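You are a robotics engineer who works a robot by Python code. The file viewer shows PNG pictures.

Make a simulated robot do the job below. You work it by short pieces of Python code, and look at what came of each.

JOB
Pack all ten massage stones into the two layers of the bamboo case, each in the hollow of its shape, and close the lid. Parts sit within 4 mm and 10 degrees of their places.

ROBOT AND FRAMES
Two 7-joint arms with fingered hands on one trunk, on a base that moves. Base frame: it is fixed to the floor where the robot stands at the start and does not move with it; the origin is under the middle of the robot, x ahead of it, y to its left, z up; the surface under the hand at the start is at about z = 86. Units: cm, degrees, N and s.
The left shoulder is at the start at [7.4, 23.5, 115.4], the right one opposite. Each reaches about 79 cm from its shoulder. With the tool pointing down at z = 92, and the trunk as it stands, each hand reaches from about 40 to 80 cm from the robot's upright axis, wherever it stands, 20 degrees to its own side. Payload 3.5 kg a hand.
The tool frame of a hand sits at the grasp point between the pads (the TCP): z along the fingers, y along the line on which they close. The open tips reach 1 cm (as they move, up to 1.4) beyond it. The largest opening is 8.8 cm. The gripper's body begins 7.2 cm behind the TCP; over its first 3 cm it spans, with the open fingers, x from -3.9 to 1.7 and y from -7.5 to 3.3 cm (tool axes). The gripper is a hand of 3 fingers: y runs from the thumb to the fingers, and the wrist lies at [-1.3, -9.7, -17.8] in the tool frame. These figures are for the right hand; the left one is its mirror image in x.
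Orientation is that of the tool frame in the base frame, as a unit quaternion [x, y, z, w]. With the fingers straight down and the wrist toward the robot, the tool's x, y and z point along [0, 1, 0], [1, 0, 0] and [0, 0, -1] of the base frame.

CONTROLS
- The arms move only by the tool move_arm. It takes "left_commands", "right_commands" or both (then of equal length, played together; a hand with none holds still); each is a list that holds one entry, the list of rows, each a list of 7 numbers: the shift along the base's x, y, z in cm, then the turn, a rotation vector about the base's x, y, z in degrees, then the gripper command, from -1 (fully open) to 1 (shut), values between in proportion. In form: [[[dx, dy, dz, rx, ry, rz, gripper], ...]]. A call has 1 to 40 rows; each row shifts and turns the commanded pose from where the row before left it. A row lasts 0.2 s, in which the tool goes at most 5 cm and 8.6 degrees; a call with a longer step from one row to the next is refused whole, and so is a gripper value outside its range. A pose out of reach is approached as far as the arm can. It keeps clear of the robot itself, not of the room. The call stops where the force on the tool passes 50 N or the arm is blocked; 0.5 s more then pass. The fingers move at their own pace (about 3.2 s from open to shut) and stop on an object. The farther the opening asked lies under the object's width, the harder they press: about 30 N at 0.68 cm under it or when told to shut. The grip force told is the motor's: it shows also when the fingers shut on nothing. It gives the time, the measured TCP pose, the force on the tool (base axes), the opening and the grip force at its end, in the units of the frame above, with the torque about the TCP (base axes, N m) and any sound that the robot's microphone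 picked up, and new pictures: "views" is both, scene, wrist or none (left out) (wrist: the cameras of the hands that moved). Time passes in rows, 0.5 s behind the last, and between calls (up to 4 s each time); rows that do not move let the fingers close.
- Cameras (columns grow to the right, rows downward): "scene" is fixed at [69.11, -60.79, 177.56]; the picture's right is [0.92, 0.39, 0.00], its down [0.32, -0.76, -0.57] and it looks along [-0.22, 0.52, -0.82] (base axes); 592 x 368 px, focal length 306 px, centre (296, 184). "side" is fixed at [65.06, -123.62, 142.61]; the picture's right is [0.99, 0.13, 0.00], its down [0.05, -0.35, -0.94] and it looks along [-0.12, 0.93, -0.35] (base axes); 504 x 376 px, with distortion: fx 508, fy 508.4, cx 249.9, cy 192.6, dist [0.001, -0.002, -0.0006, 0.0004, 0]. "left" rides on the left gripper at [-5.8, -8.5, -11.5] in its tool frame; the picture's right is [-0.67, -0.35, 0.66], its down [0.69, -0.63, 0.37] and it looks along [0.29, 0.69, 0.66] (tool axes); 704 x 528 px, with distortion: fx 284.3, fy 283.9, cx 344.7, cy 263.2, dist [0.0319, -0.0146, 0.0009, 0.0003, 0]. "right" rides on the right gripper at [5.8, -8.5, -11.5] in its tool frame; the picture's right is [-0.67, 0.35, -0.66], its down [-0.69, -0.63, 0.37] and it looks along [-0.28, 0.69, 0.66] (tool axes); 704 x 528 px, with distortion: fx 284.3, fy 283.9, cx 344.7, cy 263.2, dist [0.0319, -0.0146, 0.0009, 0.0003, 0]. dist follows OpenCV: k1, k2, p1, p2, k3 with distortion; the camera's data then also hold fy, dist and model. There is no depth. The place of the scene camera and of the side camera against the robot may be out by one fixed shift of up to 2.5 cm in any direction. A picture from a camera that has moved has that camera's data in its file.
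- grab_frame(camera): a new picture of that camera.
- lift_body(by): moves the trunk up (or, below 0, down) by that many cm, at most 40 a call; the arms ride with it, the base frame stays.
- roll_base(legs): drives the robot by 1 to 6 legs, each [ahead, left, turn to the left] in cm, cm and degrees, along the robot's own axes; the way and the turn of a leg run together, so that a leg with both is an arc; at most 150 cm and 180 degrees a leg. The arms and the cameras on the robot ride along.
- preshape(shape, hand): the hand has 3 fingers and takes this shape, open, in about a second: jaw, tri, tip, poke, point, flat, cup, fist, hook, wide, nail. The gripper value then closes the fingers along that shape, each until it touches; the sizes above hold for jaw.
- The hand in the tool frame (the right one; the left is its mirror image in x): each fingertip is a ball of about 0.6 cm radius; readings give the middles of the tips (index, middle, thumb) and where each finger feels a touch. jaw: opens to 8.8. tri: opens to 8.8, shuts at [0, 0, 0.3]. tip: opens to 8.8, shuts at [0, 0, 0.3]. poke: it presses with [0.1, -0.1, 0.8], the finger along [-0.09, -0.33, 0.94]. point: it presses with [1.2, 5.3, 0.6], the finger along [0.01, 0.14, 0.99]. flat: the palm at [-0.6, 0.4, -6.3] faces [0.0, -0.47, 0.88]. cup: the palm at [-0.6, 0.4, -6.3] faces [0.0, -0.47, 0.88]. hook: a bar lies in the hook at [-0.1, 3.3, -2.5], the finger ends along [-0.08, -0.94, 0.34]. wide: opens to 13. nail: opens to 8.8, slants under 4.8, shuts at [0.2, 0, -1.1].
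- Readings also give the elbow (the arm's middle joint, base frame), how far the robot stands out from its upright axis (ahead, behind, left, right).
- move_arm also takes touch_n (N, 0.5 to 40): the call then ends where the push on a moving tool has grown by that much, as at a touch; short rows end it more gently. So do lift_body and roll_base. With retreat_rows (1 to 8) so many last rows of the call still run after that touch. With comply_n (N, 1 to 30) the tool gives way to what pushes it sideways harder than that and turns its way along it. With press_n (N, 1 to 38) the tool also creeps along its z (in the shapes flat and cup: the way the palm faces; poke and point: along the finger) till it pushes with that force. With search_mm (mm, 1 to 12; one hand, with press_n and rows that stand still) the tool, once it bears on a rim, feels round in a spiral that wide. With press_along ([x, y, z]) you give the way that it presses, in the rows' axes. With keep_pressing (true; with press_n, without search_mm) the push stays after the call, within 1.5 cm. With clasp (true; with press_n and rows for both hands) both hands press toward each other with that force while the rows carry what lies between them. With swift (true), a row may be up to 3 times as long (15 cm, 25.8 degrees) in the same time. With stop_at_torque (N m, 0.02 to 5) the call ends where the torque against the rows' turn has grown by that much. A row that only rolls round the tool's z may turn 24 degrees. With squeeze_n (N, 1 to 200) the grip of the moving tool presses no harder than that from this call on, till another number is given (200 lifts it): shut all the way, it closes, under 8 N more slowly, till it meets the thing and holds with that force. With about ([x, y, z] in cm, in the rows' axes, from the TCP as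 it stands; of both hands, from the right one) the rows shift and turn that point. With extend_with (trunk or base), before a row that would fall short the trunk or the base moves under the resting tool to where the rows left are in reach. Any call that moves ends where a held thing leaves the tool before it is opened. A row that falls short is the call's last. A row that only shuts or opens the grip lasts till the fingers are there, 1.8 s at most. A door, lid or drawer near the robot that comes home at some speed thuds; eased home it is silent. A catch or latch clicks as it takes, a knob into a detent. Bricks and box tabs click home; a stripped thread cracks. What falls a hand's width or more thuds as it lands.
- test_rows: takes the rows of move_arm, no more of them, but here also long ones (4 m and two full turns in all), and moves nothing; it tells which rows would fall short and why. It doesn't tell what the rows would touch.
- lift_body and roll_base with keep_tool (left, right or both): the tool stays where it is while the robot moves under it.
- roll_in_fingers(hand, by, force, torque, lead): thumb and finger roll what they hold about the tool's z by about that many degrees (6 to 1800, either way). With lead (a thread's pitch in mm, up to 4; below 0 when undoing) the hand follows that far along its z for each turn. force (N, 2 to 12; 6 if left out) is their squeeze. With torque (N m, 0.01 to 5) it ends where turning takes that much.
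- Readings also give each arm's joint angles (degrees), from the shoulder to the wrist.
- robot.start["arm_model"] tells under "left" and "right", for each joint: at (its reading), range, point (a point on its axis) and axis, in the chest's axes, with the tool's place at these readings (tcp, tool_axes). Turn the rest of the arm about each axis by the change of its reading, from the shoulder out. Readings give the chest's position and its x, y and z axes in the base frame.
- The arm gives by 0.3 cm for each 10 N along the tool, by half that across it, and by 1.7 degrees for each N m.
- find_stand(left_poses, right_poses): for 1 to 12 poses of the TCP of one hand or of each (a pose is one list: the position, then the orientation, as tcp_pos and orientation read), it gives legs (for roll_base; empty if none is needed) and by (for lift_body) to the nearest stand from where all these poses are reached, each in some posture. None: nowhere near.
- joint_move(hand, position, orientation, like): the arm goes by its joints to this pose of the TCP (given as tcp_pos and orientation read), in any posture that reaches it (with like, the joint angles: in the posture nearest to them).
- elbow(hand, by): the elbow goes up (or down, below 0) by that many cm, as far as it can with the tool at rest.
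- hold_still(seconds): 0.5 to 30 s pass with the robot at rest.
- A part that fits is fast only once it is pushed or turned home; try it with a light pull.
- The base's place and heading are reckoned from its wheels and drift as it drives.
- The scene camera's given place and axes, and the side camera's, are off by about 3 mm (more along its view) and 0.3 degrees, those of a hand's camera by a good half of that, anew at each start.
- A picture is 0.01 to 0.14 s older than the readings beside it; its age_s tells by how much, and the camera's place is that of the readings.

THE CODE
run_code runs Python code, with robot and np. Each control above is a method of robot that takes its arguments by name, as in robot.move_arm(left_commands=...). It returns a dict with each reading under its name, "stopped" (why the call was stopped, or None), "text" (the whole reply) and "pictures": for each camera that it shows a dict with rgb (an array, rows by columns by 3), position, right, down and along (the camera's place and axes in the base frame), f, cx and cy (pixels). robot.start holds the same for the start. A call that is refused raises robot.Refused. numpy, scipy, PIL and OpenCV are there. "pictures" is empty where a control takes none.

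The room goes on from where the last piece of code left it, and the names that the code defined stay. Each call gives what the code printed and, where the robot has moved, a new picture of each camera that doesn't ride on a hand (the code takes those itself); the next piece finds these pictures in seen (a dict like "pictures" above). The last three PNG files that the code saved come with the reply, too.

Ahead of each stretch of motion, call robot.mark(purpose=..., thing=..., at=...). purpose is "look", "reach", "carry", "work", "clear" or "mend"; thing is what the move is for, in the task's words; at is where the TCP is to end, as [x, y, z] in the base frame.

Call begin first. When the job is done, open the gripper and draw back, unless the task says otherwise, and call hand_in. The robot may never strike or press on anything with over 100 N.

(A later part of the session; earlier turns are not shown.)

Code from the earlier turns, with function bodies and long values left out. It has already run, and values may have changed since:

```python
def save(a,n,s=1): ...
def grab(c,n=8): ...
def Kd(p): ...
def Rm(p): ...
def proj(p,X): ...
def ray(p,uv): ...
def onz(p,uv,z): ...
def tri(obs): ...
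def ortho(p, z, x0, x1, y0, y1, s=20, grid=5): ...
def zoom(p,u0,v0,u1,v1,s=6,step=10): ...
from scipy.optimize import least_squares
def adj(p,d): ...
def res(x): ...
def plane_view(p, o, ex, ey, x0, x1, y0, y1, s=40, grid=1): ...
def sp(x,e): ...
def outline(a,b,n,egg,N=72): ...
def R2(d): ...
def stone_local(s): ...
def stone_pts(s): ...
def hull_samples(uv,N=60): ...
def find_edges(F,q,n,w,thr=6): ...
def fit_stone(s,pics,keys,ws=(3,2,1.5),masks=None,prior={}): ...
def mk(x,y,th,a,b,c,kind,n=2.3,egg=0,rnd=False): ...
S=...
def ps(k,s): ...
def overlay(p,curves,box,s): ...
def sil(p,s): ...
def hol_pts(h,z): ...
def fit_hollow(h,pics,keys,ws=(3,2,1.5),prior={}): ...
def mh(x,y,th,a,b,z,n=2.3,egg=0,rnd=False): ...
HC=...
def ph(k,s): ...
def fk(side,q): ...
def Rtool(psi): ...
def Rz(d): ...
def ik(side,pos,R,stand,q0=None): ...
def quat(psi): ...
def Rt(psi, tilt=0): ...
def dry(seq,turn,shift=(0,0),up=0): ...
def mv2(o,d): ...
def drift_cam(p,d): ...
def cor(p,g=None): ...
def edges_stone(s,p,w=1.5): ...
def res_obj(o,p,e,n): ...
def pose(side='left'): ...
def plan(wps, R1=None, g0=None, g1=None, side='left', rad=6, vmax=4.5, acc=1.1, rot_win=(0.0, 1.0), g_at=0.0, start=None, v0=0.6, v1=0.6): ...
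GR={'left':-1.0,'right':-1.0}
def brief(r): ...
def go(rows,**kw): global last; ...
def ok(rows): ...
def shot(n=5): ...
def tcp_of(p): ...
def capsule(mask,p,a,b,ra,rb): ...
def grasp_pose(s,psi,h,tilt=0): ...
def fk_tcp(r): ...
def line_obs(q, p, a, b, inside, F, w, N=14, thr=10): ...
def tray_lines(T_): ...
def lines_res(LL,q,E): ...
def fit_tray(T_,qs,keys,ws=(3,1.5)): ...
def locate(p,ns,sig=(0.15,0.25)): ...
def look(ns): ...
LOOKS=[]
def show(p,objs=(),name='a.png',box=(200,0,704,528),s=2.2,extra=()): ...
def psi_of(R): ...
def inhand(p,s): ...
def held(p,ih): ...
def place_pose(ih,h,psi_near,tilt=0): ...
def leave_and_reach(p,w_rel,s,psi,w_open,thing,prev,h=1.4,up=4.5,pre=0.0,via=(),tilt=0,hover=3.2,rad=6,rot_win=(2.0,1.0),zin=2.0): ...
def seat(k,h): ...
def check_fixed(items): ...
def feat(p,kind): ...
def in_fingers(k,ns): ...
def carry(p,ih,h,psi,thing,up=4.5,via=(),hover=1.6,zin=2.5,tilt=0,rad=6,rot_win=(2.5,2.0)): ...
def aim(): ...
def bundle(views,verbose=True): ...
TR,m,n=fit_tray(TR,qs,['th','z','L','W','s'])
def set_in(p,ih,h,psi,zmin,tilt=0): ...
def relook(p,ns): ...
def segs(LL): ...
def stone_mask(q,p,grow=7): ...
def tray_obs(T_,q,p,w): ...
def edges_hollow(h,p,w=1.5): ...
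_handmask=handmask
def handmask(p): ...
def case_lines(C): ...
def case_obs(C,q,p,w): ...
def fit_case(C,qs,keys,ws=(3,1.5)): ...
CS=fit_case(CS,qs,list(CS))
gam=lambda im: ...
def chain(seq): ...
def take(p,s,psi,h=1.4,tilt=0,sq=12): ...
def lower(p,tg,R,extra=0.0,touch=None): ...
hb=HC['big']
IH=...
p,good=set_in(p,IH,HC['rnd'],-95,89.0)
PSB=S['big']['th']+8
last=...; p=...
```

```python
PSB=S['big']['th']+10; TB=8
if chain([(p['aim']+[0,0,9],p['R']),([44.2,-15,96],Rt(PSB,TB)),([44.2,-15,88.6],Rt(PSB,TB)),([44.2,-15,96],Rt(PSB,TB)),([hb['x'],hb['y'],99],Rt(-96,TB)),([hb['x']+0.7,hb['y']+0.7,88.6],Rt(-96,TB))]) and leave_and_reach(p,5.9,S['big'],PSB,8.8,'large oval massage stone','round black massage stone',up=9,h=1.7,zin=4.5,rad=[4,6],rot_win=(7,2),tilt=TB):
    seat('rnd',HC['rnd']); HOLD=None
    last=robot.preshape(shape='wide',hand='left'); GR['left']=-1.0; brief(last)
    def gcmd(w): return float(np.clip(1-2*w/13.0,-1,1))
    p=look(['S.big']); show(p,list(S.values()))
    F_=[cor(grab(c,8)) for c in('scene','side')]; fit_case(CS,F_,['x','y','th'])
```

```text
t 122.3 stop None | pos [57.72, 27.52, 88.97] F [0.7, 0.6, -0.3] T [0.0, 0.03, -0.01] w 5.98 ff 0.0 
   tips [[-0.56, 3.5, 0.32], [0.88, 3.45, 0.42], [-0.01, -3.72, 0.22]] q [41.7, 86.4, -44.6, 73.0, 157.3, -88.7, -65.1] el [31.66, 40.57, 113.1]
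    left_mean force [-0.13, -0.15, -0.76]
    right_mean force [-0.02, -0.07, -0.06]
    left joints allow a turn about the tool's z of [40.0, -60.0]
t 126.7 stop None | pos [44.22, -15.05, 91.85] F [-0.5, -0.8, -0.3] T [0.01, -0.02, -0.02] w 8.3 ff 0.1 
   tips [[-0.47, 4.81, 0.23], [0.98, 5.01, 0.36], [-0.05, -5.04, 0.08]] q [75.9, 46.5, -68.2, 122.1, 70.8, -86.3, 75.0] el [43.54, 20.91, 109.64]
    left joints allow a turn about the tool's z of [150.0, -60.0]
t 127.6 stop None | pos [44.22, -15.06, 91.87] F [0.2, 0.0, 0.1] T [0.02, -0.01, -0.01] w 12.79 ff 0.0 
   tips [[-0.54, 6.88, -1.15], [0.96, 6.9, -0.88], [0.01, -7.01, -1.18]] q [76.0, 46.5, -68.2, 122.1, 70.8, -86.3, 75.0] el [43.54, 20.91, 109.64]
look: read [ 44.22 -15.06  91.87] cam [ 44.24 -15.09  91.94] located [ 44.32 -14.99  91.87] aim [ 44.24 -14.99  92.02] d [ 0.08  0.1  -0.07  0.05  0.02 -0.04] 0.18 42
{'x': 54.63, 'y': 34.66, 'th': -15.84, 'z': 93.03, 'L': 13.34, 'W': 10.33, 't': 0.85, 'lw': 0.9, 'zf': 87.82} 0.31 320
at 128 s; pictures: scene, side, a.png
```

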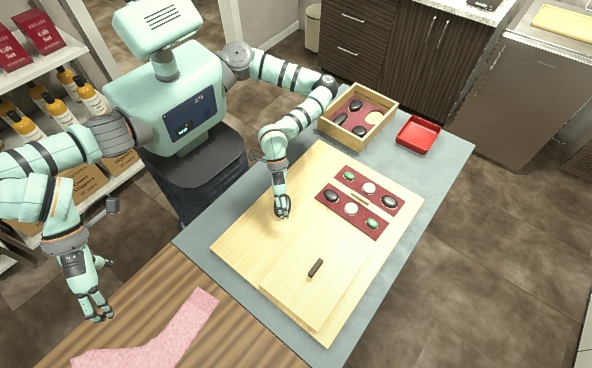

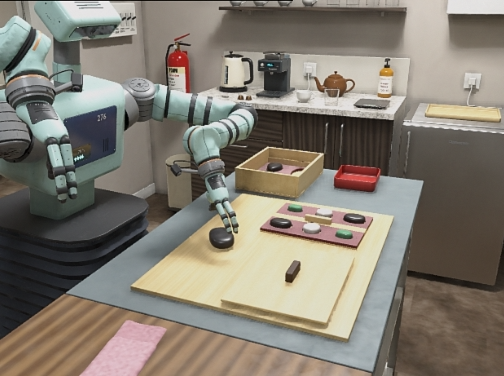

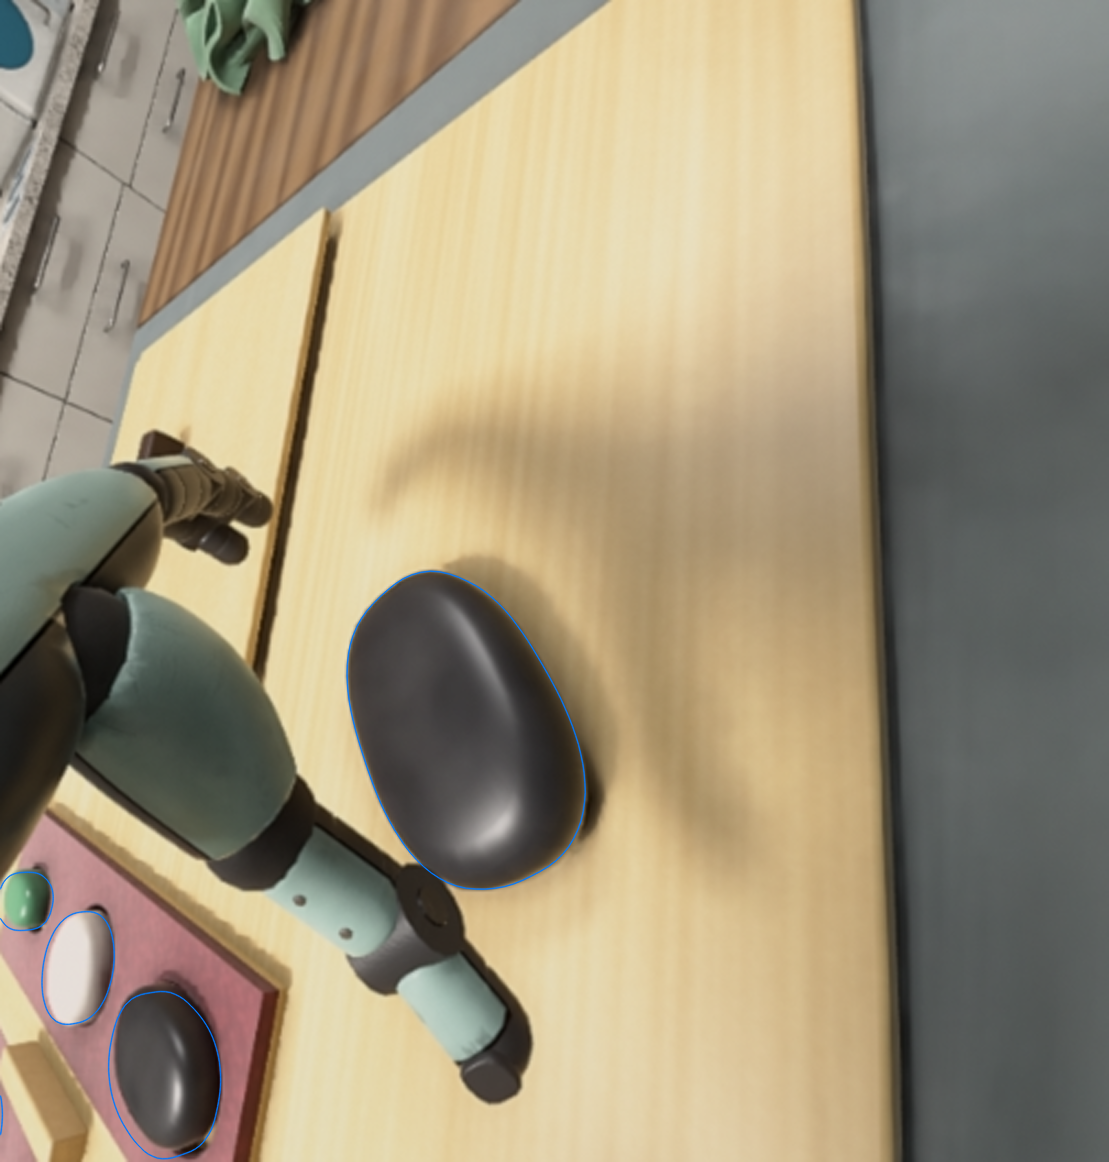

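```python
relook(p,['S.big','tray']); s=S['big']; R=Rt(PSB,TB)
tg=np.array([s['x'],s['y'],s['z0']+1.68])-R@[0.15,-0.03,0.22]; a=(p['tl']*2+p['aim'])/3; d=tg-a
rows=plan([a+[d[0],d[1],d[2]*0.45],tg],R,g1=gcmd(9.7),start=(a,p['R']),vmax=1.3,acc=0.5,v1=0.2,rad=0.6,rot_win=(0,1.5))
go(rows); tp=np.array(last['left_fingertips'])
if last['stopped'] is None and tp[:,2].min()>-0.25:
    go([[0]*6+[1.0]],squeeze_n=18)
p=look(['S.big','tray']); IH=inhand(p,S['big']); print(tg,IH['c'],IH['dth'])
save(gam(show(p,[held(p,IH)],None,box=(260,180,500,460),s=3.5)),'a.png')
```

```text
located [ 44.3  -15.01  91.88] [ 0.05  0.02 -0.04  0.33 -0.04  0.05] 0.14 65
t 128.8 stop None | pos [44.1, -15.19, 88.69] F [-0.9, 0.0, 0.4] T [0.03, 0.0, 0.04] w 9.81 ff 0.0 
   tips [[-0.39, 5.19, 0.11], [1.05, 5.43, 0.08], [0.06, -5.69, -0.27]] q [72.1, 44.6, -70.1, 120.6, 64.9, -84.7, 75.1] el [43.43, 20.85, 107.37]
    left joints allow a turn about the tool's z of [290.0, -60.0]
look: read [ 44.1  -15.19  88.69] cam [ 44.02 -15.13  88.56] located [ 44.16 -15.13  88.66] aim [ 43.97 -15.13  88.73] d [ 0.12 -0.03  0.09  0.15 -0.08  0.  ] 0.32 34
[ 44.1  -15.11  88.71] [ 0.08 -0.07  0.42] -10.026388086811828
at 129 s; pictures: scene, side, a.png
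```

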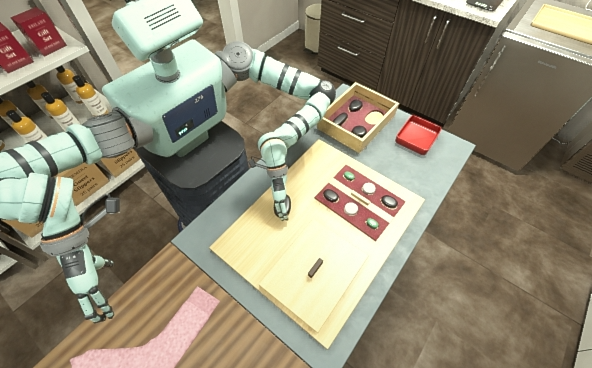

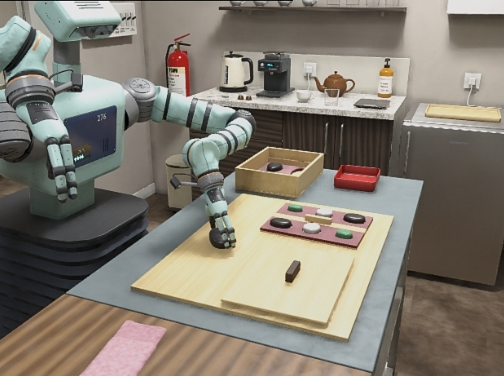

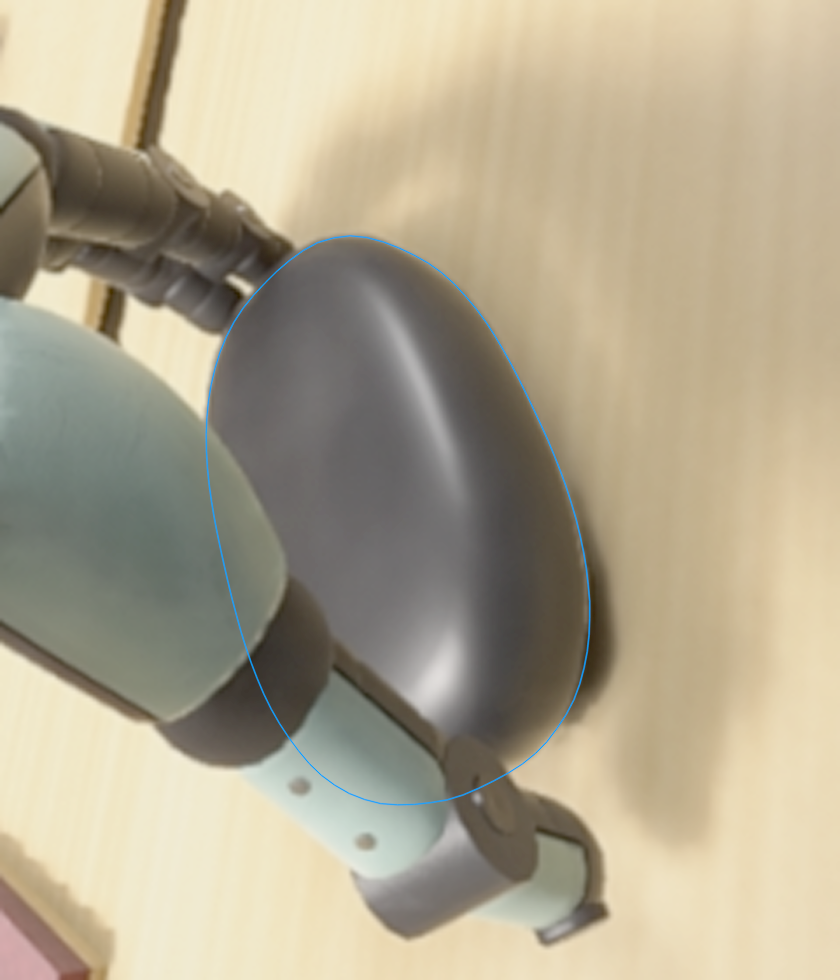

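```python
go([[0]*6+[1.0]],squeeze_n=18)
p=look(['S.big','tray']); IH2=inhand(p,S['big']); print(IH2['c'],IH2['dth'])
save(gam(show(p,[held(p,IH)],None,box=(260,180,500,460),s=3.5)),'a.png')
```

```text
t 130.2 stop None | pos [44.1, -15.14, 88.75] F [0.7, 0.5, 2.9] T [0.04, 0.1, 0.03] w 8.0 ff 18.2 
   tips [[-0.49, 4.83, 0.27], [1.03, 4.48, 0.31], [-0.02, -4.94, 0.24]] q [72.3, 44.6, -70.1, 120.5, 65.1, -84.8, 75.1] el [43.11, 21.01, 107.24]
    left_mean force [0.14, -0.05, 1.25]
    left_touch [[-0.62, 4.38, -0.23], [0.77, 4.19, 0.34], [-0.02, -4.29, -0.21]]
    right_mean force [0.25, 0.11, 0.04]
    left joints allow a turn about the tool's z of [290.0, -60.0]
look: read [ 44.1  -15.14  88.75] cam [ 44.07 -15.13  88.8 ] located [ 44.58 -15.5   88.58] aim [ 44.05 -15.15  88.78] d [ 0.47 -0.64 -0.18  1.39 -0.21  0.05] 0.52 37
[-0.08 -0.61  0.33] -10.285179940964454
at 130 s; pictures: scene, side, a.png
```

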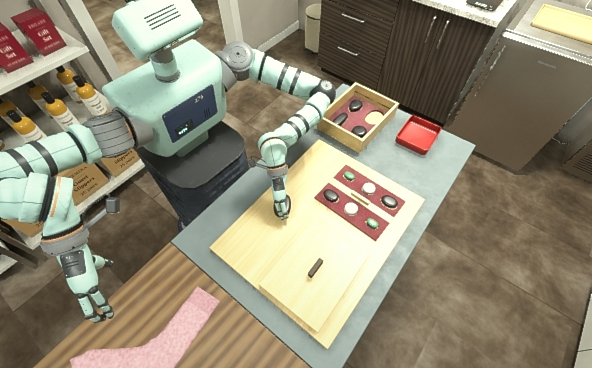

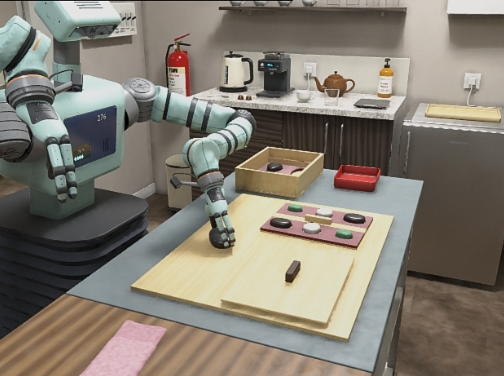

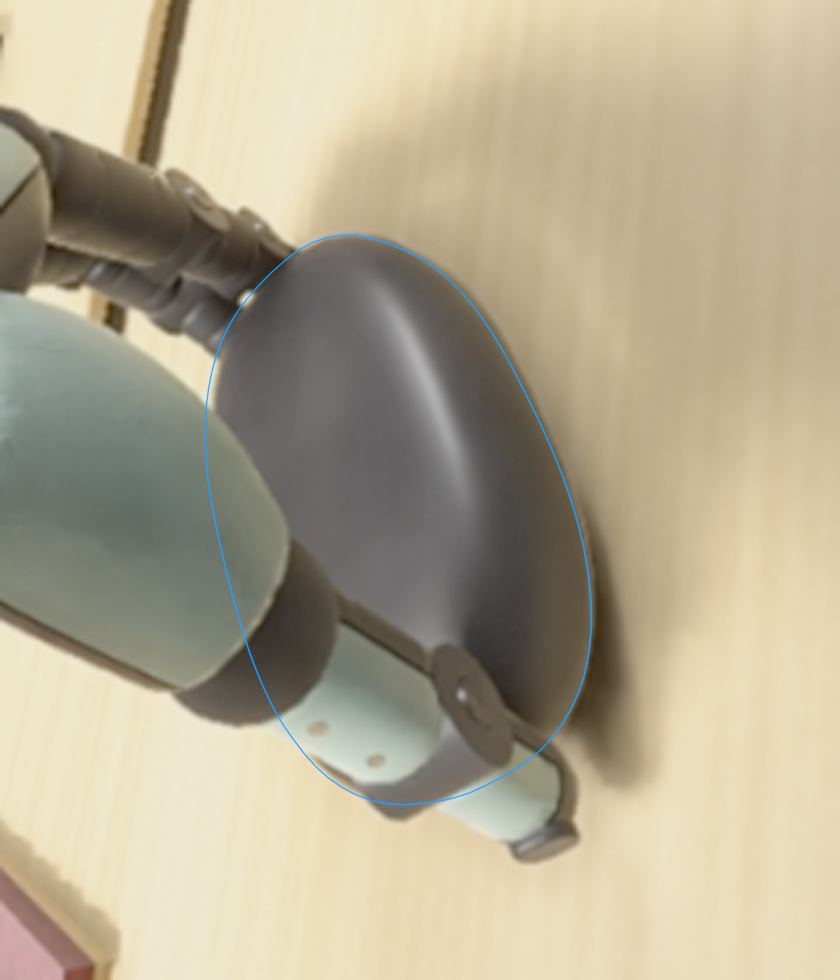

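```python
pg=p
tg,R=place_pose(IH,HC['big'],-96,TB)
robot.mark(purpose='carry',thing='large oval massage stone',at=tg.tolist())
go([[0,0,z,0,0,0,1] for z in(0.3,0.6,0.8)])
HOLD=IH; p=shot(); p['mask']=handmask(p); p['aim']=aim(); p['tl'],p['Rl']=tcp_of(p); p['q']=cor(p)
save(gam(show(p,[held(p,IH)],None,box=(260,180,500,460),s=3.5)),'a.png')
F_=[cor(grab(c,8)) for c in('scene','side')]
save(overlay(F_[1],[sil(F_[1],held({'tl':p['aim'],'Rl':p['R']},IH))],(185,195,265,260),12),'b.png')
```

```text
t 131.3 stop None | pos [44.05, -15.2, 90.45] F [0.4, -0.2, -2.5] T [0.0, -0.01, -0.02] w 7.99 ff 18.0 
   tips [[-0.49, 4.83, 0.27], [1.03, 4.48, 0.31], [-0.02, -4.94, 0.24]] q [74.3, 45.3, -69.1, 121.6, 68.2, -86.3, 75.9] el [43.39, 20.89, 108.74]
    left_touch [[-0.6, 4.36, -0.24], [0.81, 4.08, 0.26], [0.01, -4.32, -0.17]]
    left joints allow a turn about the tool's z of [160.0, -60.0]
at 131 s; pictures: scene, side, a.png, b.png
```

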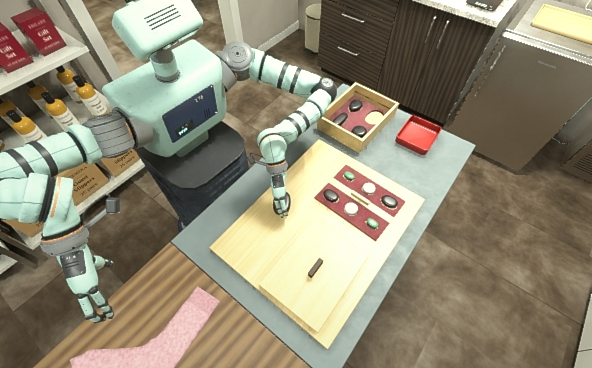

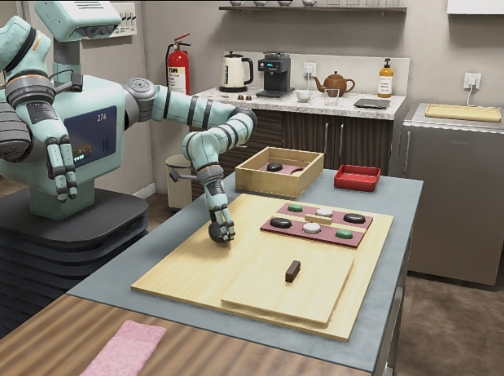

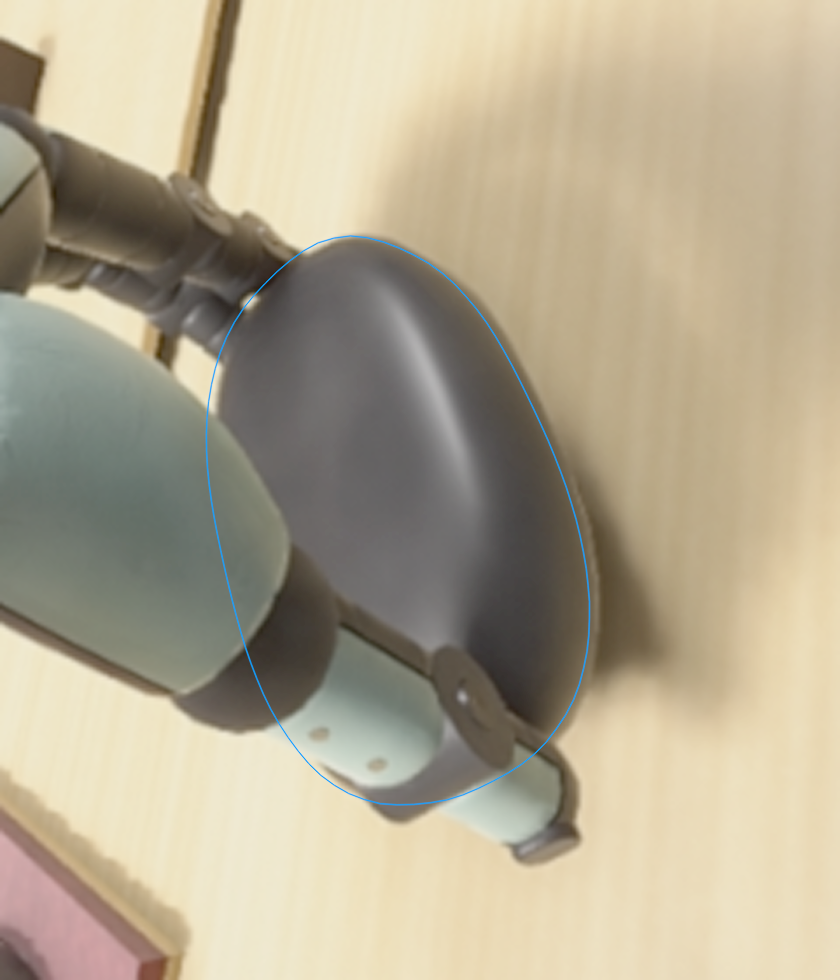

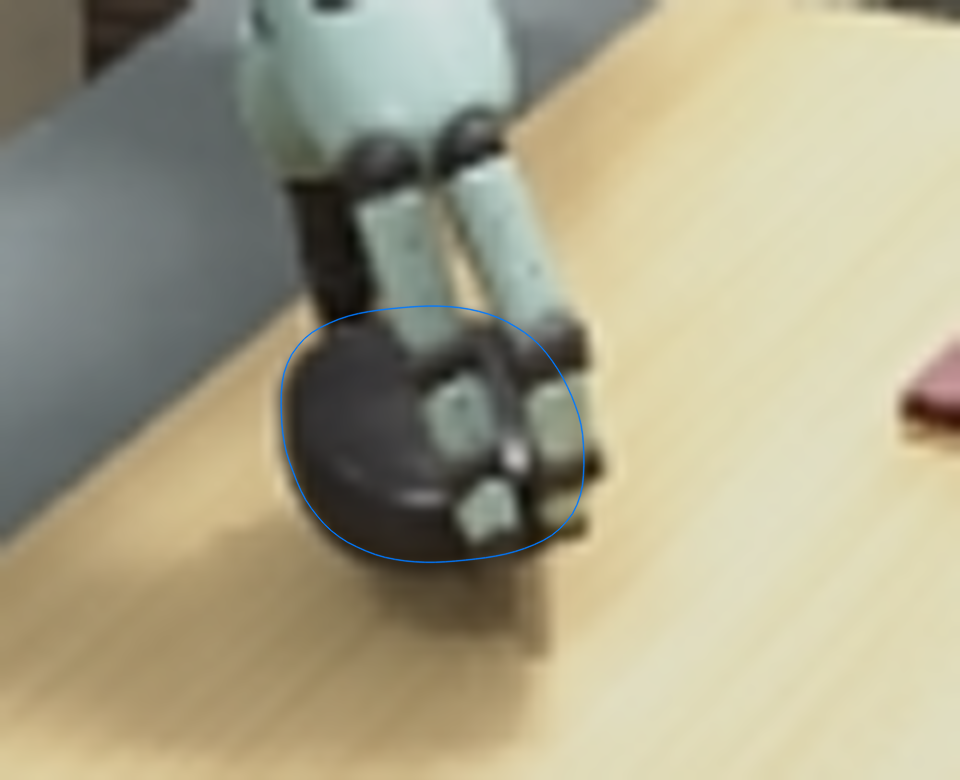

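```python
def refit_held(p,ih,kind=None,sig=(0.1,0.1,0.08,1.5)):
    s0=held(p,ih); q={**p['q'],'mask':_handmask(p)}; keys=['x','y','z0','th']
    s=fit_stone({**s0,'kind':kind or s0['kind']},[q],keys,ws=(0.8,0.5),prior={k:(s0[k],v) for k,v in zip(keys,sig)})
    o=inhand(p,{**s,'kind':s0['kind']}); print('in hand',o['c'],round(o['dth'],1),s['ne'],round(s['rms'],2)); return o
IH['c']=np.array([-0.04,-0.06,0.54]); IHn=refit_held(p,IH)
save(gam(show(p,[held(p,IHn)],None,box=(260,180,500,460),s=3.5)),'b.png')
if np.linalg.norm(IHn['c']-IH['c'])<0.2 and abs(IHn['dth']-IH['dth'])<3: IH=IHn
HOLD=IH
if carry(p,IH,HC['big'],-96,'large oval massage stone',up=7,via=[[54,10,99.3]],hover=2.8,zin=8,rad=[5,10,4],rot_win=(2,8),tilt=TB):
    p=look(['case','C.big']); ps('held',held(p,IH)); ph('h',HC['big']); save(gam(show(p,[held(p,IH),S['long'],S['egg'],S['rnd']]+list(HC.values()),None,extra=segs(case_lines(CS)),box=(120,0,704,528),s=2)),'a.png')
```

```text
in hand [ 0.02 -0.13  0.54] -12.2 28 0.4
t 136.1 stop None | pos [60.58, 38.69, 91.55] F [0.2, -0.3, -3.2] T [0.03, 0.0, 0.02] w 8.03 ff 18.0 
   tips [[-0.49, 4.83, 0.27], [0.89, 4.5, 0.41], [-0.03, -4.7, 0.18]] q [35.8, 76.3, -13.0, 45.8, 149.9, -116.5, -67.5] el [32.08, 39.56, 109.38]
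    left_touch [[-0.53, 4.42, -0.18], [0.68, 4.23, 0.43], [-0.11, -4.31, -0.13]]
    left joints allow a turn about the tool's z of [70.0, -80.0]
target [60.59 38.76 88.92]
look: read [60.58 38.69 91.55] cam [60.57 38.82 91.63] located [60.38 38.86 91.58] aim [60.58 38.83 91.66] d [-0.17  0.03 -0.03  0.09  0.08 -0.06] 0.21 94
held x=60.48 y=38.98 th=-106.12 a=4.34 b=2.86 c=1.42 n=2.55 egg=0.00 m=3.30 z0=89.62 rms=0.40 ne=28.00
h x=60.69 y=38.89 th=-106.00 a=4.52 b=3.05 z=87.77 d=0.81 n=2.47 egg=0.00 rms=0.08 ne=77.00
at 136 s; pictures: scene, side, b.png, a.png
```

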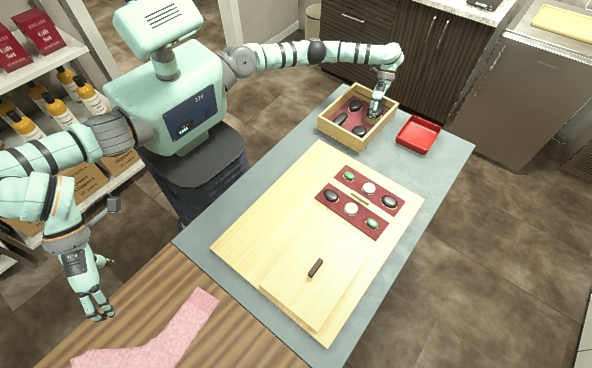

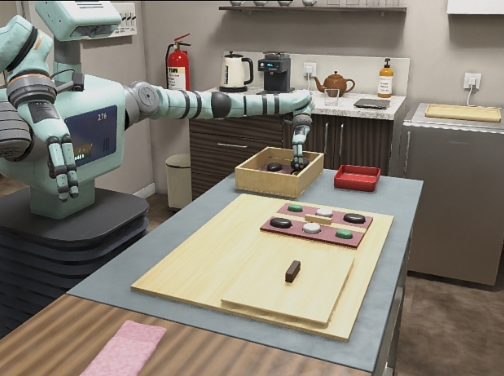

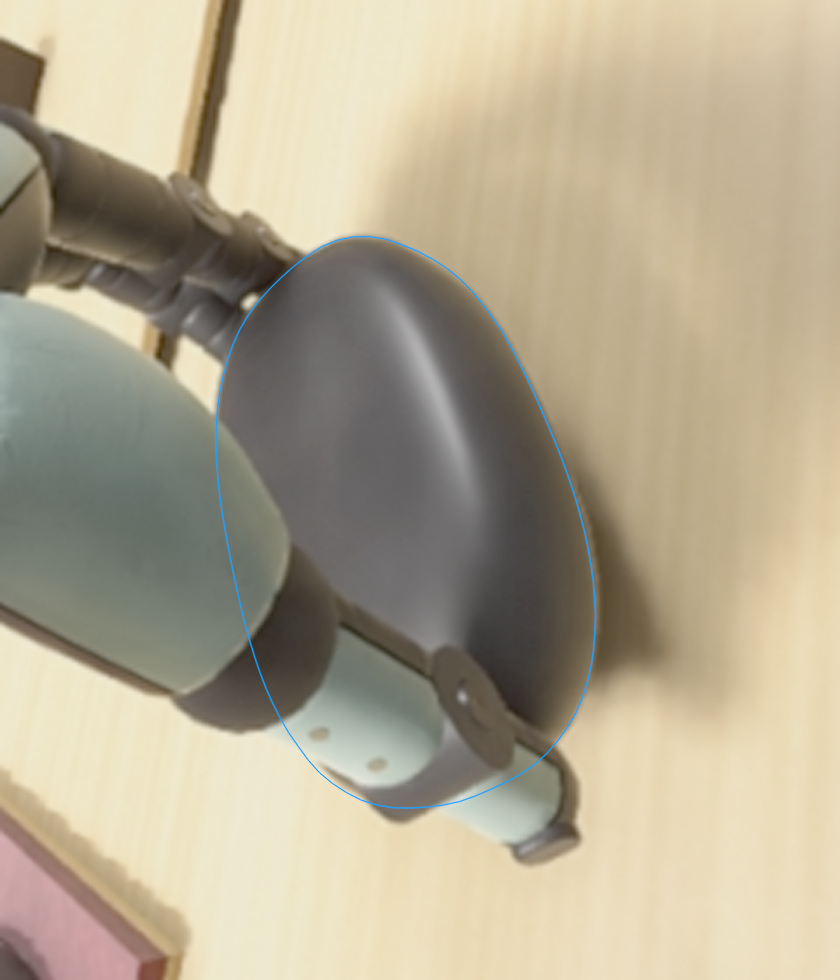

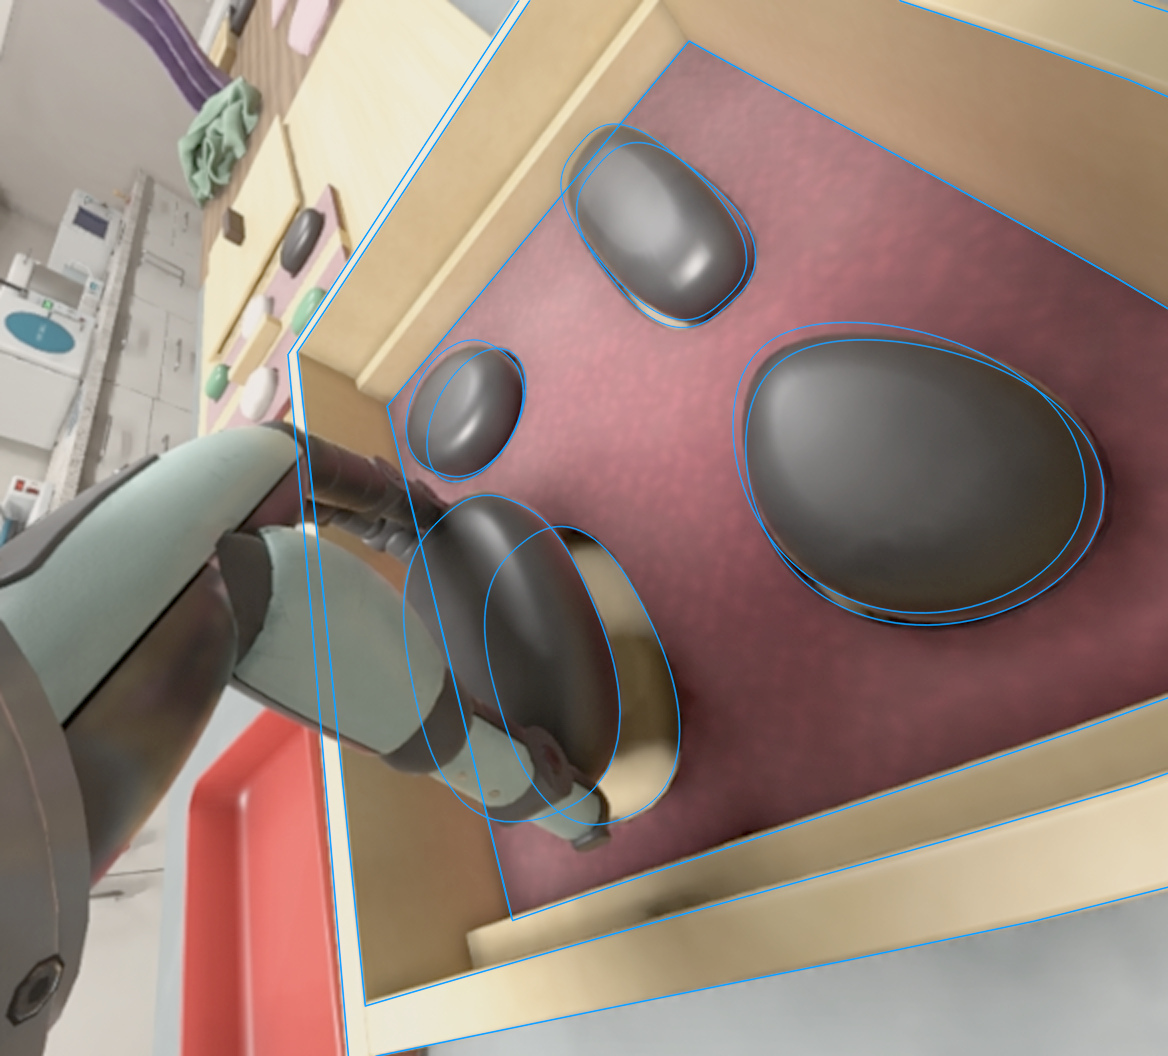

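```python
pbig=p
p,good=set_in(p,IH,HC['big'],-96,88.98,tilt=TB); print(good)
save(gam(show(p,[held(p,IH),S['long'],S['egg'],S['rnd']]+list(HC.values()),None,extra=segs(case_lines(CS)),box=(120,0,704,528),s=2)),'a.png')
```

```text
t 137.9 stop None | pos [60.84, 38.58, 88.98] F [0.0, -1.4, -2.2] T [-0.02, -0.01, -0.01] w 8.02 ff 18.2 
   tips [[-0.49, 4.83, 0.27], [0.89, 4.5, 0.41], [-0.03, -4.7, 0.18]] q [36.1, 73.6, -13.3, 43.3, 146.5, -114.5, -70.5] el [32.67, 38.86, 108.45]
    left_mean force [0.0, -0.23, -2.23]
    left_touch [[-0.6, 4.45, -0.18], [0.67, 4.21, 0.44], [-0.06, -4.39, -0.08]]
    right_mean force [0.04, 0.2, 0.24]
    left joints allow a turn about the tool's z of [30.0, -80.0]
look: read [60.84 38.58 88.98] cam [60.77 38.74 89.07] located [60.61 38.82 89.04] aim [60.79 38.73 89.07] d [-0.15  0.08 -0.02  0.01  0.08 -0.02] 0.19 51
error [0.01 0.06 0.12] 0.4
True
at 138 s; pictures: scene, side, a.png
```

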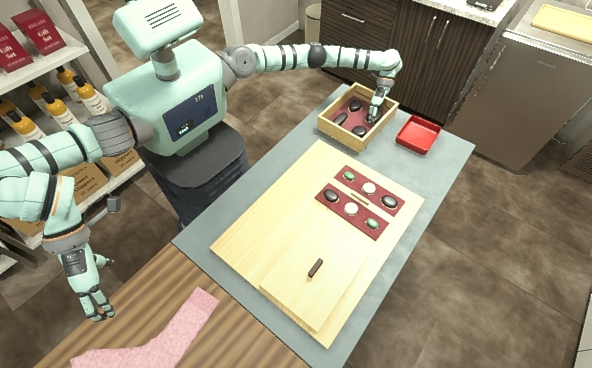

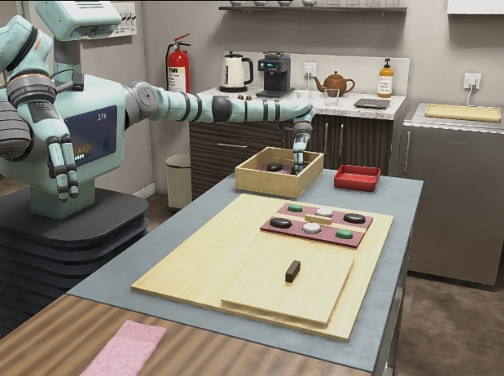

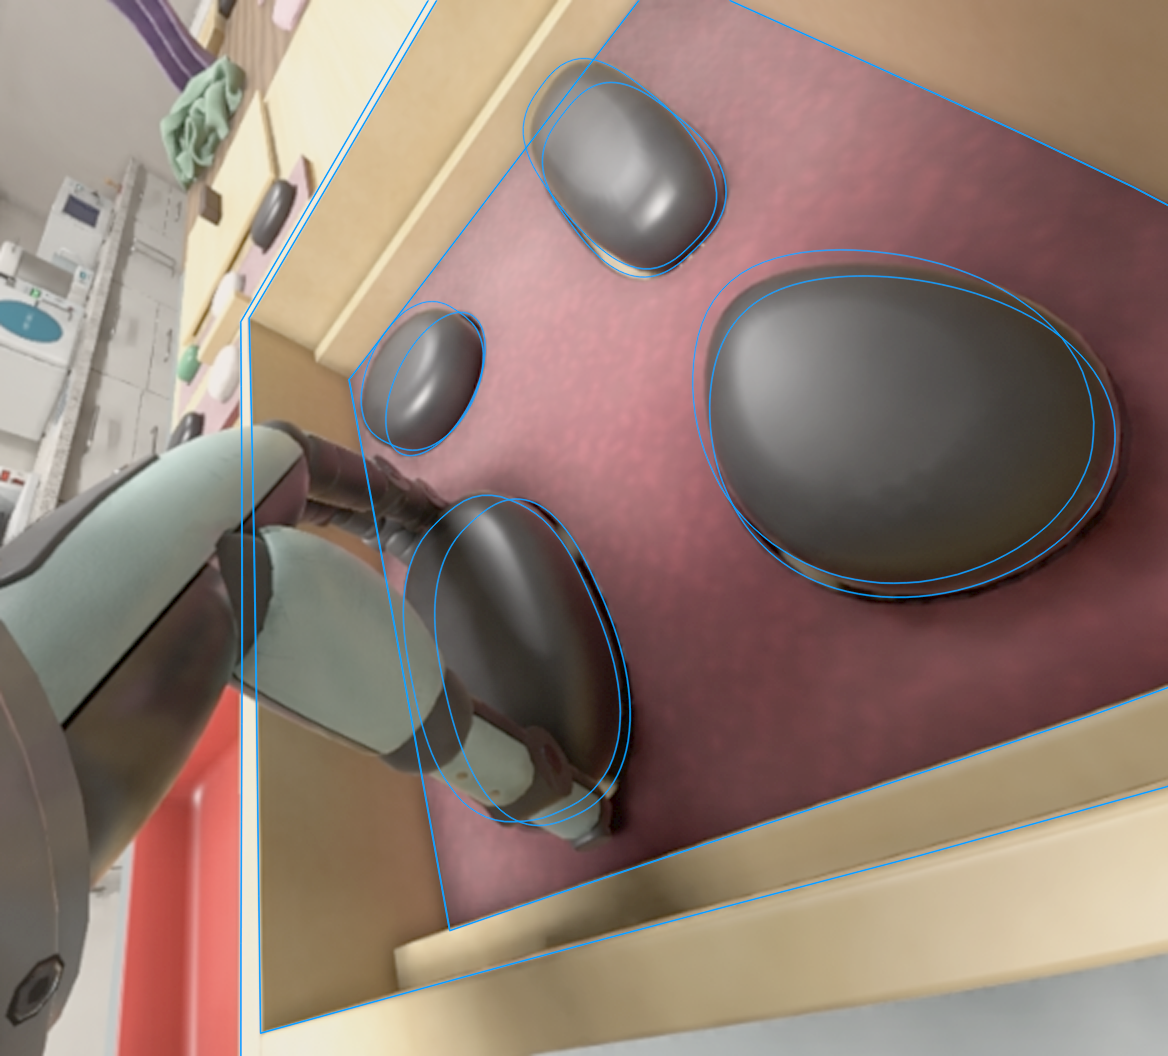

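```python
robot.mark(purpose='clear',thing='large oval massage stone',at=(p['aim']+[0,0,6.5]).tolist())
go([[0]*6+[gcmd(8.85)]])
if not any(t is not None for t in last.get('left_touch',[])):
    go(plan([p['aim']+[0,0,6.5]],None,start=(p['aim'],p['R']),v1=1.5)); seat('big',HC['big']); HOLD=None
    p=look(['case']); save(gam(show(p,[S['big'],S['long'],S['egg'],S['rnd']],None,extra=segs(case_lines(CS)),box=(220,60,704,528),s=2.5)),'a.png')
    F_=[cor(grab(c,8)) for c in('scene','side')]; fit_case(CS,F_,['x','y','th'])
    save(overlay(F_[0],[],(305,75,410,160),9),'b.png')
```

```text
t 138.9 stop None | pos [60.74, 38.54, 88.93] F [0.2, 0.7, -0.4] T [0.01, -0.02, -0.01] w 8.53 ff 0.0 
   tips [[-0.52, 4.84, 0.26], [0.99, 4.89, 0.39], [-0.04, -5.14, 0.1]] q [36.0, 73.6, -13.3, 43.4, 146.5, -114.4, -70.4] el [32.67, 38.86, 108.45]
    left_mean force [-0.11, 0.14, -0.92]
    right_mean force [0.13, -0.28, 0.13]
    left joints allow a turn about the tool's z of [30.0, -80.0]
t 140.2 stop None | pos [60.65, 38.62, 95.46] F [0.3, -0.1, -0.2] T [0.0, -0.02, 0.01] w 8.95 ff 0.1 
   tips [[-0.53, 4.96, 0.21], [1.0, 5.02, 0.34], [-0.04, -5.14, 0.1]] q [38.9, 79.2, -13.3, 46.8, 152.9, -120.9, -61.5] el [32.58, 39.66, 111.21]
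    left joints allow a turn about the tool's z of [40.0, -80.0]
look: read [60.65 38.62 95.46] cam [60.77 38.7  95.62] located [60.55 38.79 95.57] aim [60.81 38.7  95.59] d [-0.2   0.09 -0.04  0.05  0.09 -0.03] 0.21 138
{'x': 54.59, 'y': 34.54, 'th': -16.12, 'z': 93.03, 'L': 13.34, 'W': 10.33, 't': 0.85, 'lw': 0.9, 'zf': 87.82} 0.32 274
at 140 s; pictures: scene, side, a.png, b.png
```

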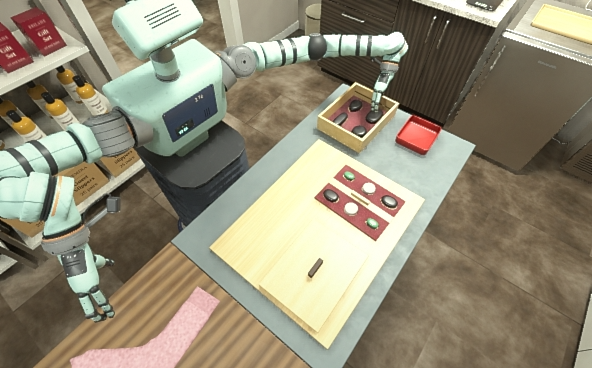

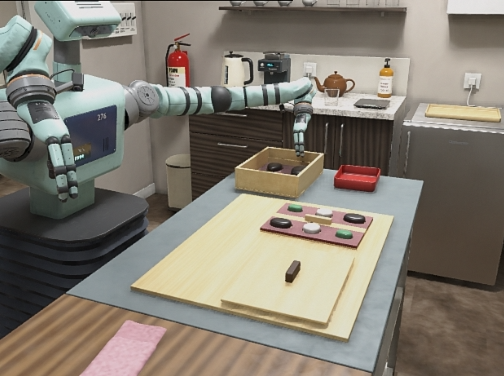

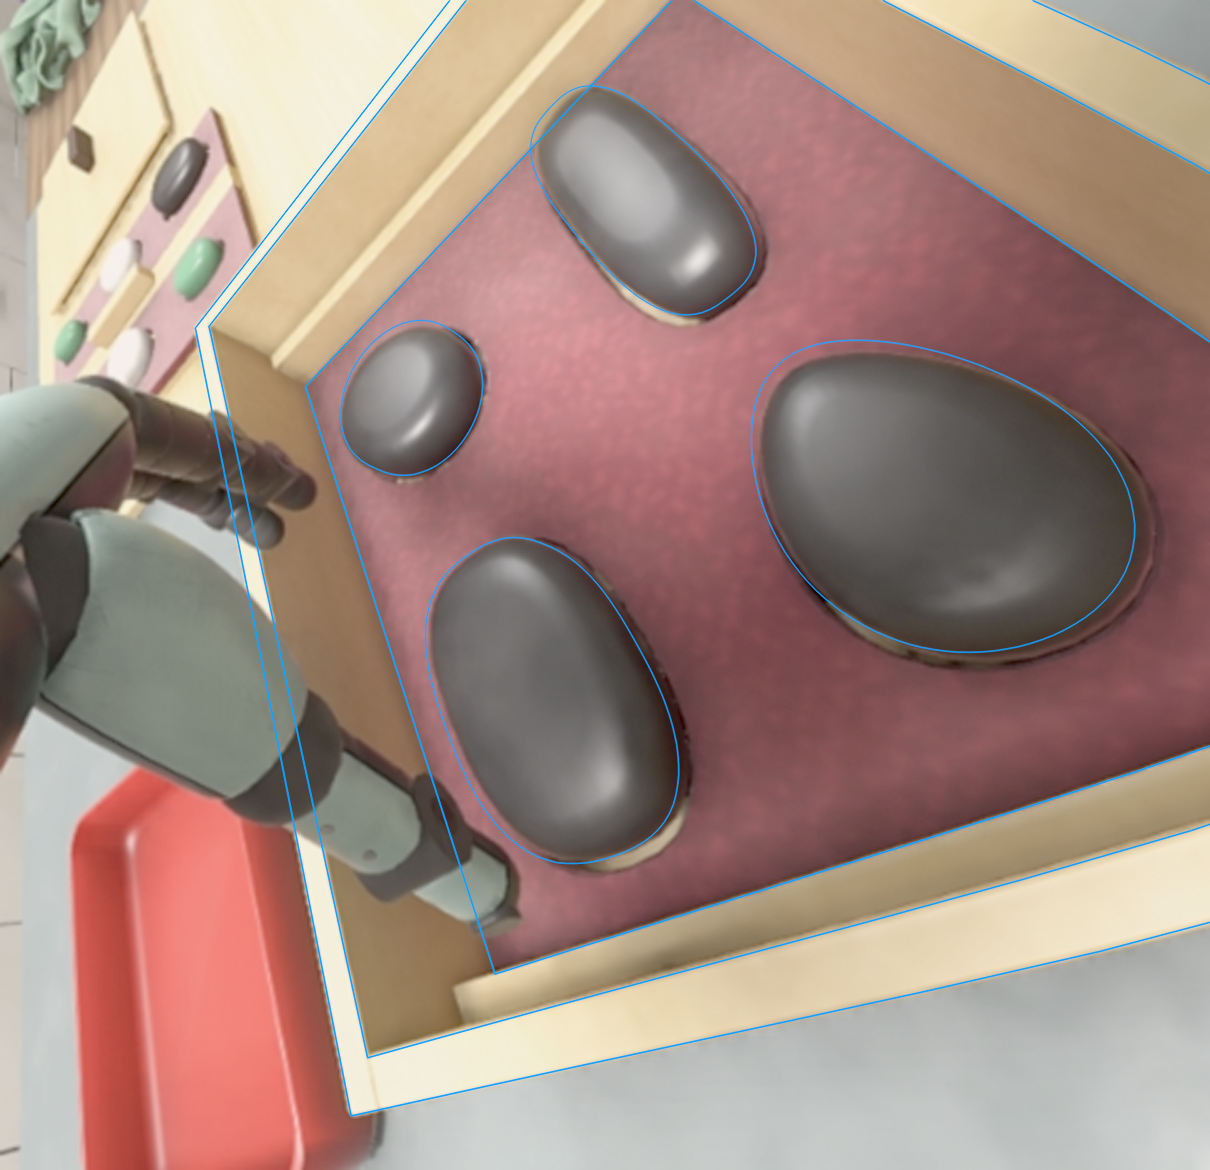

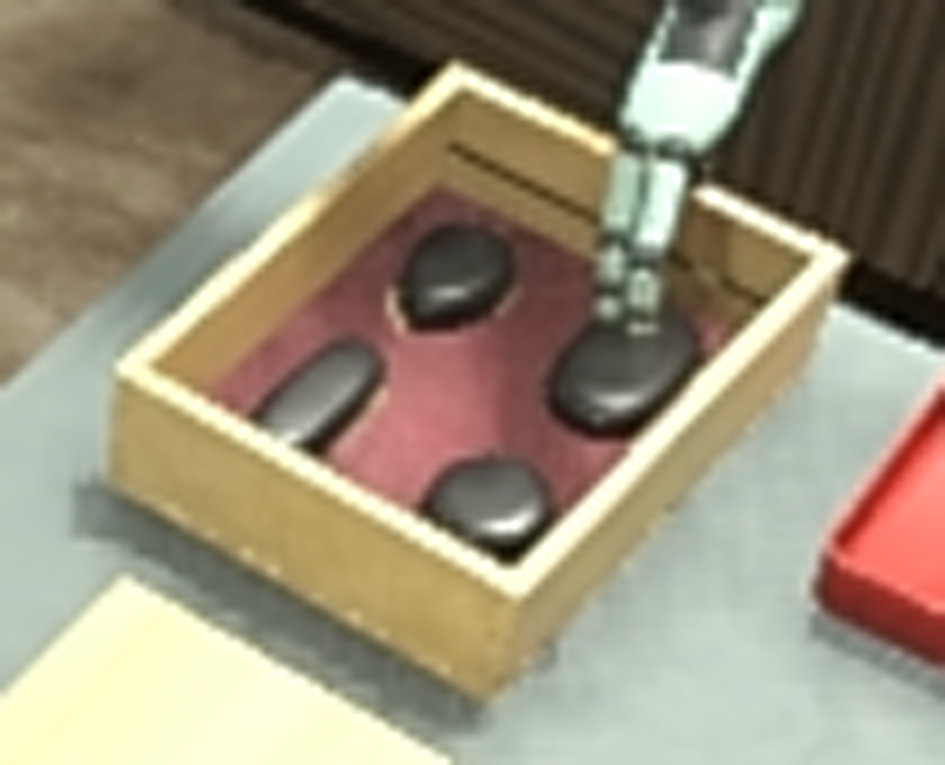

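```python
for i,q in enumerate(LOOKS): print(i,q['tl'],round(psi_of(q['R'])),end=' | ')
print()
def joint(model,lines,obsf,looks,keys):
    M=dict(model); ds=[locate(q,q['ns'])[0] for q in looks]
    for w in (3,2):
        EE=[obsf(M,adj(cor(q),d),q,w) for q,d in zip(looks,ds)]; nk=len(keys); Q0=[cor(q) for q in looks]
        def f(x):
            LL=lines({**M,**dict(zip(keys,x))}); D_=x[nk:].reshape(-1,6)
            return np.concatenate(sum([lines_res(LL,adj(q,d),E) for q,d,E in zip(Q0,D_,EE)],[])+[(D_/[0.12,0.12,0.12,0.15,0.15,0.15]*0.4).ravel()])
        r=least_squares(f,np.r_[[M[k] for k in keys],np.ravel(ds)],loss='soft_l1',f_scale=0.3,max_nfev=25); M.update(zip(keys,map(float,r.x))); ds=r.x[nk:].reshape(-1,6)
    print({k:round(float(v),2) for k,v in M.items()},np.median(np.abs(r.fun)).round(2)); print(ds); return M,ds
CL=[q for q in LOOKS if 'case' in q['ns']]
CS2,_=joint(CS,case_lines,case_obs,CL,list(CS))
def box(c,th,l,w,z0,z1):
    o=np.array([[l,w],[l,-w],[-l,-w],[-l,w]])/2@R2(th).T+c[:2]
    out=[np.c_[o,[z]*4] for z in(z0,z1)]
    return out+[np.array([[*k,z0],[*k,z1]]) for k in o]
HB=box([TR['x'],TR['y']],TR['th'],7.0,1.0,TR['z'],TR['z']+1.5)
ims=[]
for i in (1,6,11,27):
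    q=relook(LOOKS[i],LOOKS[i]['ns']); c=proj(q['q'],[TR['x'],TR['y'],88.8]).astype(int); u0=int(np.clip(c[0]-70,0,564)); v0=int(np.clip(c[1]-70,0,388))
    ims.append(show(q,[],None,box=(u0,v0,u0+140,v0+140),s=4,extra=HB))
save(np.vstack([np.hstack(ims[:2]),np.hstack(ims[2:])]),'a.png')
```

```text
0 [47.96 13.17 88.35] -18 | 1 [76.3   0.93 90.7 ] -17 | 2 [76.42  0.58 89.2 ] -17 | 3 [76.35  0.73 89.19] -17 | 4 [44.89 -5.11 91.9 ] -37 | 5 [44.76 -5.32 88.62] -37 | 6 [57.53 -4.57 90.83] -106 | 7 [57.6  -4.78 89.22] -107 | 8 [ 47.87 -31.03  91.74] -103 | 9 [ 47.8  -31.08  91.67] -103 | 10 [ 47.7  -31.04  88.55] -103 | 11 [68.55  3.16 90.66] -88 | 12 [68.65  3.04 89.33] -88 | 13 [ 36.23 -27.04  91.69] -124 | 14 [ 36.26 -27.14  88.57] -124 | 15 [60.61  5.51 90.59] -107 | 16 [60.64  5.25 89.26] -107 | 17 [ 51.39 -18.72  91.71] -115 | 18 [ 51.33 -18.85  88.47] -118 | 19 [73.58 -9.39 90.62] -20 | 20 [73.46 -9.55 89.22] -20 | 21 [ 45.7  -24.46  91.89] -35 | 22 [ 45.82 -24.69  88.75] -35 | 23 [65.56 -7.22 90.74] -45 | 24 [65.61 -7.35 89.36] -45 | 25 [ 41.56 -32.36  92.  ] -8 | 26 [ 41.62 -32.41  88.88] -7 | 27 [48.95 29.97 90.94] -24 | 28 [48.54 30.16 89.05] -15 | 29 [47.61  3.47 92.07] 24 | 30 [47.54  3.36 88.74] 25 | 31 [51.5  41.52 92.31] -16 | 32 [51.59 41.53 89.03] -17 | 33 [ 33.96 -34.47  91.9 ] -85 | 34 [ 33.79 -34.02  89.36] -85 | 35 [57.03 28.   91.69] -95 | 36 [57.44 27.59 89.04] -95 | 37 [ 44.3  -15.01  91.88] -59 | 38 [ 44.16 -15.13  88.66] -58 | 39 [ 44.58 -15.5   88.58] -58 | 40 [60.38 38.86 91.58] -94 | 41 [60.61 38.82 89.04] -93 | 42 [60.55 38.79 95.57] -93 | 
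{'x': 54.69, 'y': 34.55, 'th': -15.96, 'z': 92.98, 'L': 13.45, 'W': 10.44, 't': 0.9, 'lw': 0.87, 'zf': 87.72} 0.18
[[ 0.05 -0.05  0.12 -0.01  0.16 -0.12]
 [ 0.13  0.01  0.07 -0.04  0.13 -0.05]
 [ 0.04 -0.08 -0.04 -0.1   0.07  0.08]
 [ 0.02  0.   -0.    0.03  0.04 -0.01]
 [-0.03 -0.06 -0.05  0.13 -0.1  -0.1 ]
 [-0.01 -0.05 -0.02  0.03  0.01 -0.02]
 [-0.06  0.07 -0.03  0.04  0.05  0.01]
 [-0.02  0.09 -0.02  0.03  0.12  0.02]
 [-0.09  0.09  0.02  0.09  0.08  0.04]]
located [76.49  0.92 90.66] [ 0.12  0.08  0.06  0.01 -0.08 -0.02] 0.14 174
located [57.52 -4.55 90.78] [-0.03  0.12  0.03  0.08  0.02  0.02] 0.09 137
located [68.56  3.15 90.67] [-0.02  0.1   0.05  0.07 -0.1  -0.04] 0.16 182
located [48.94 29.97 90.95] [-0.   -0.03 -0.09  0.32 -0.33 -0.06] 0.31 227
at 140 s; pictures: a.png
```

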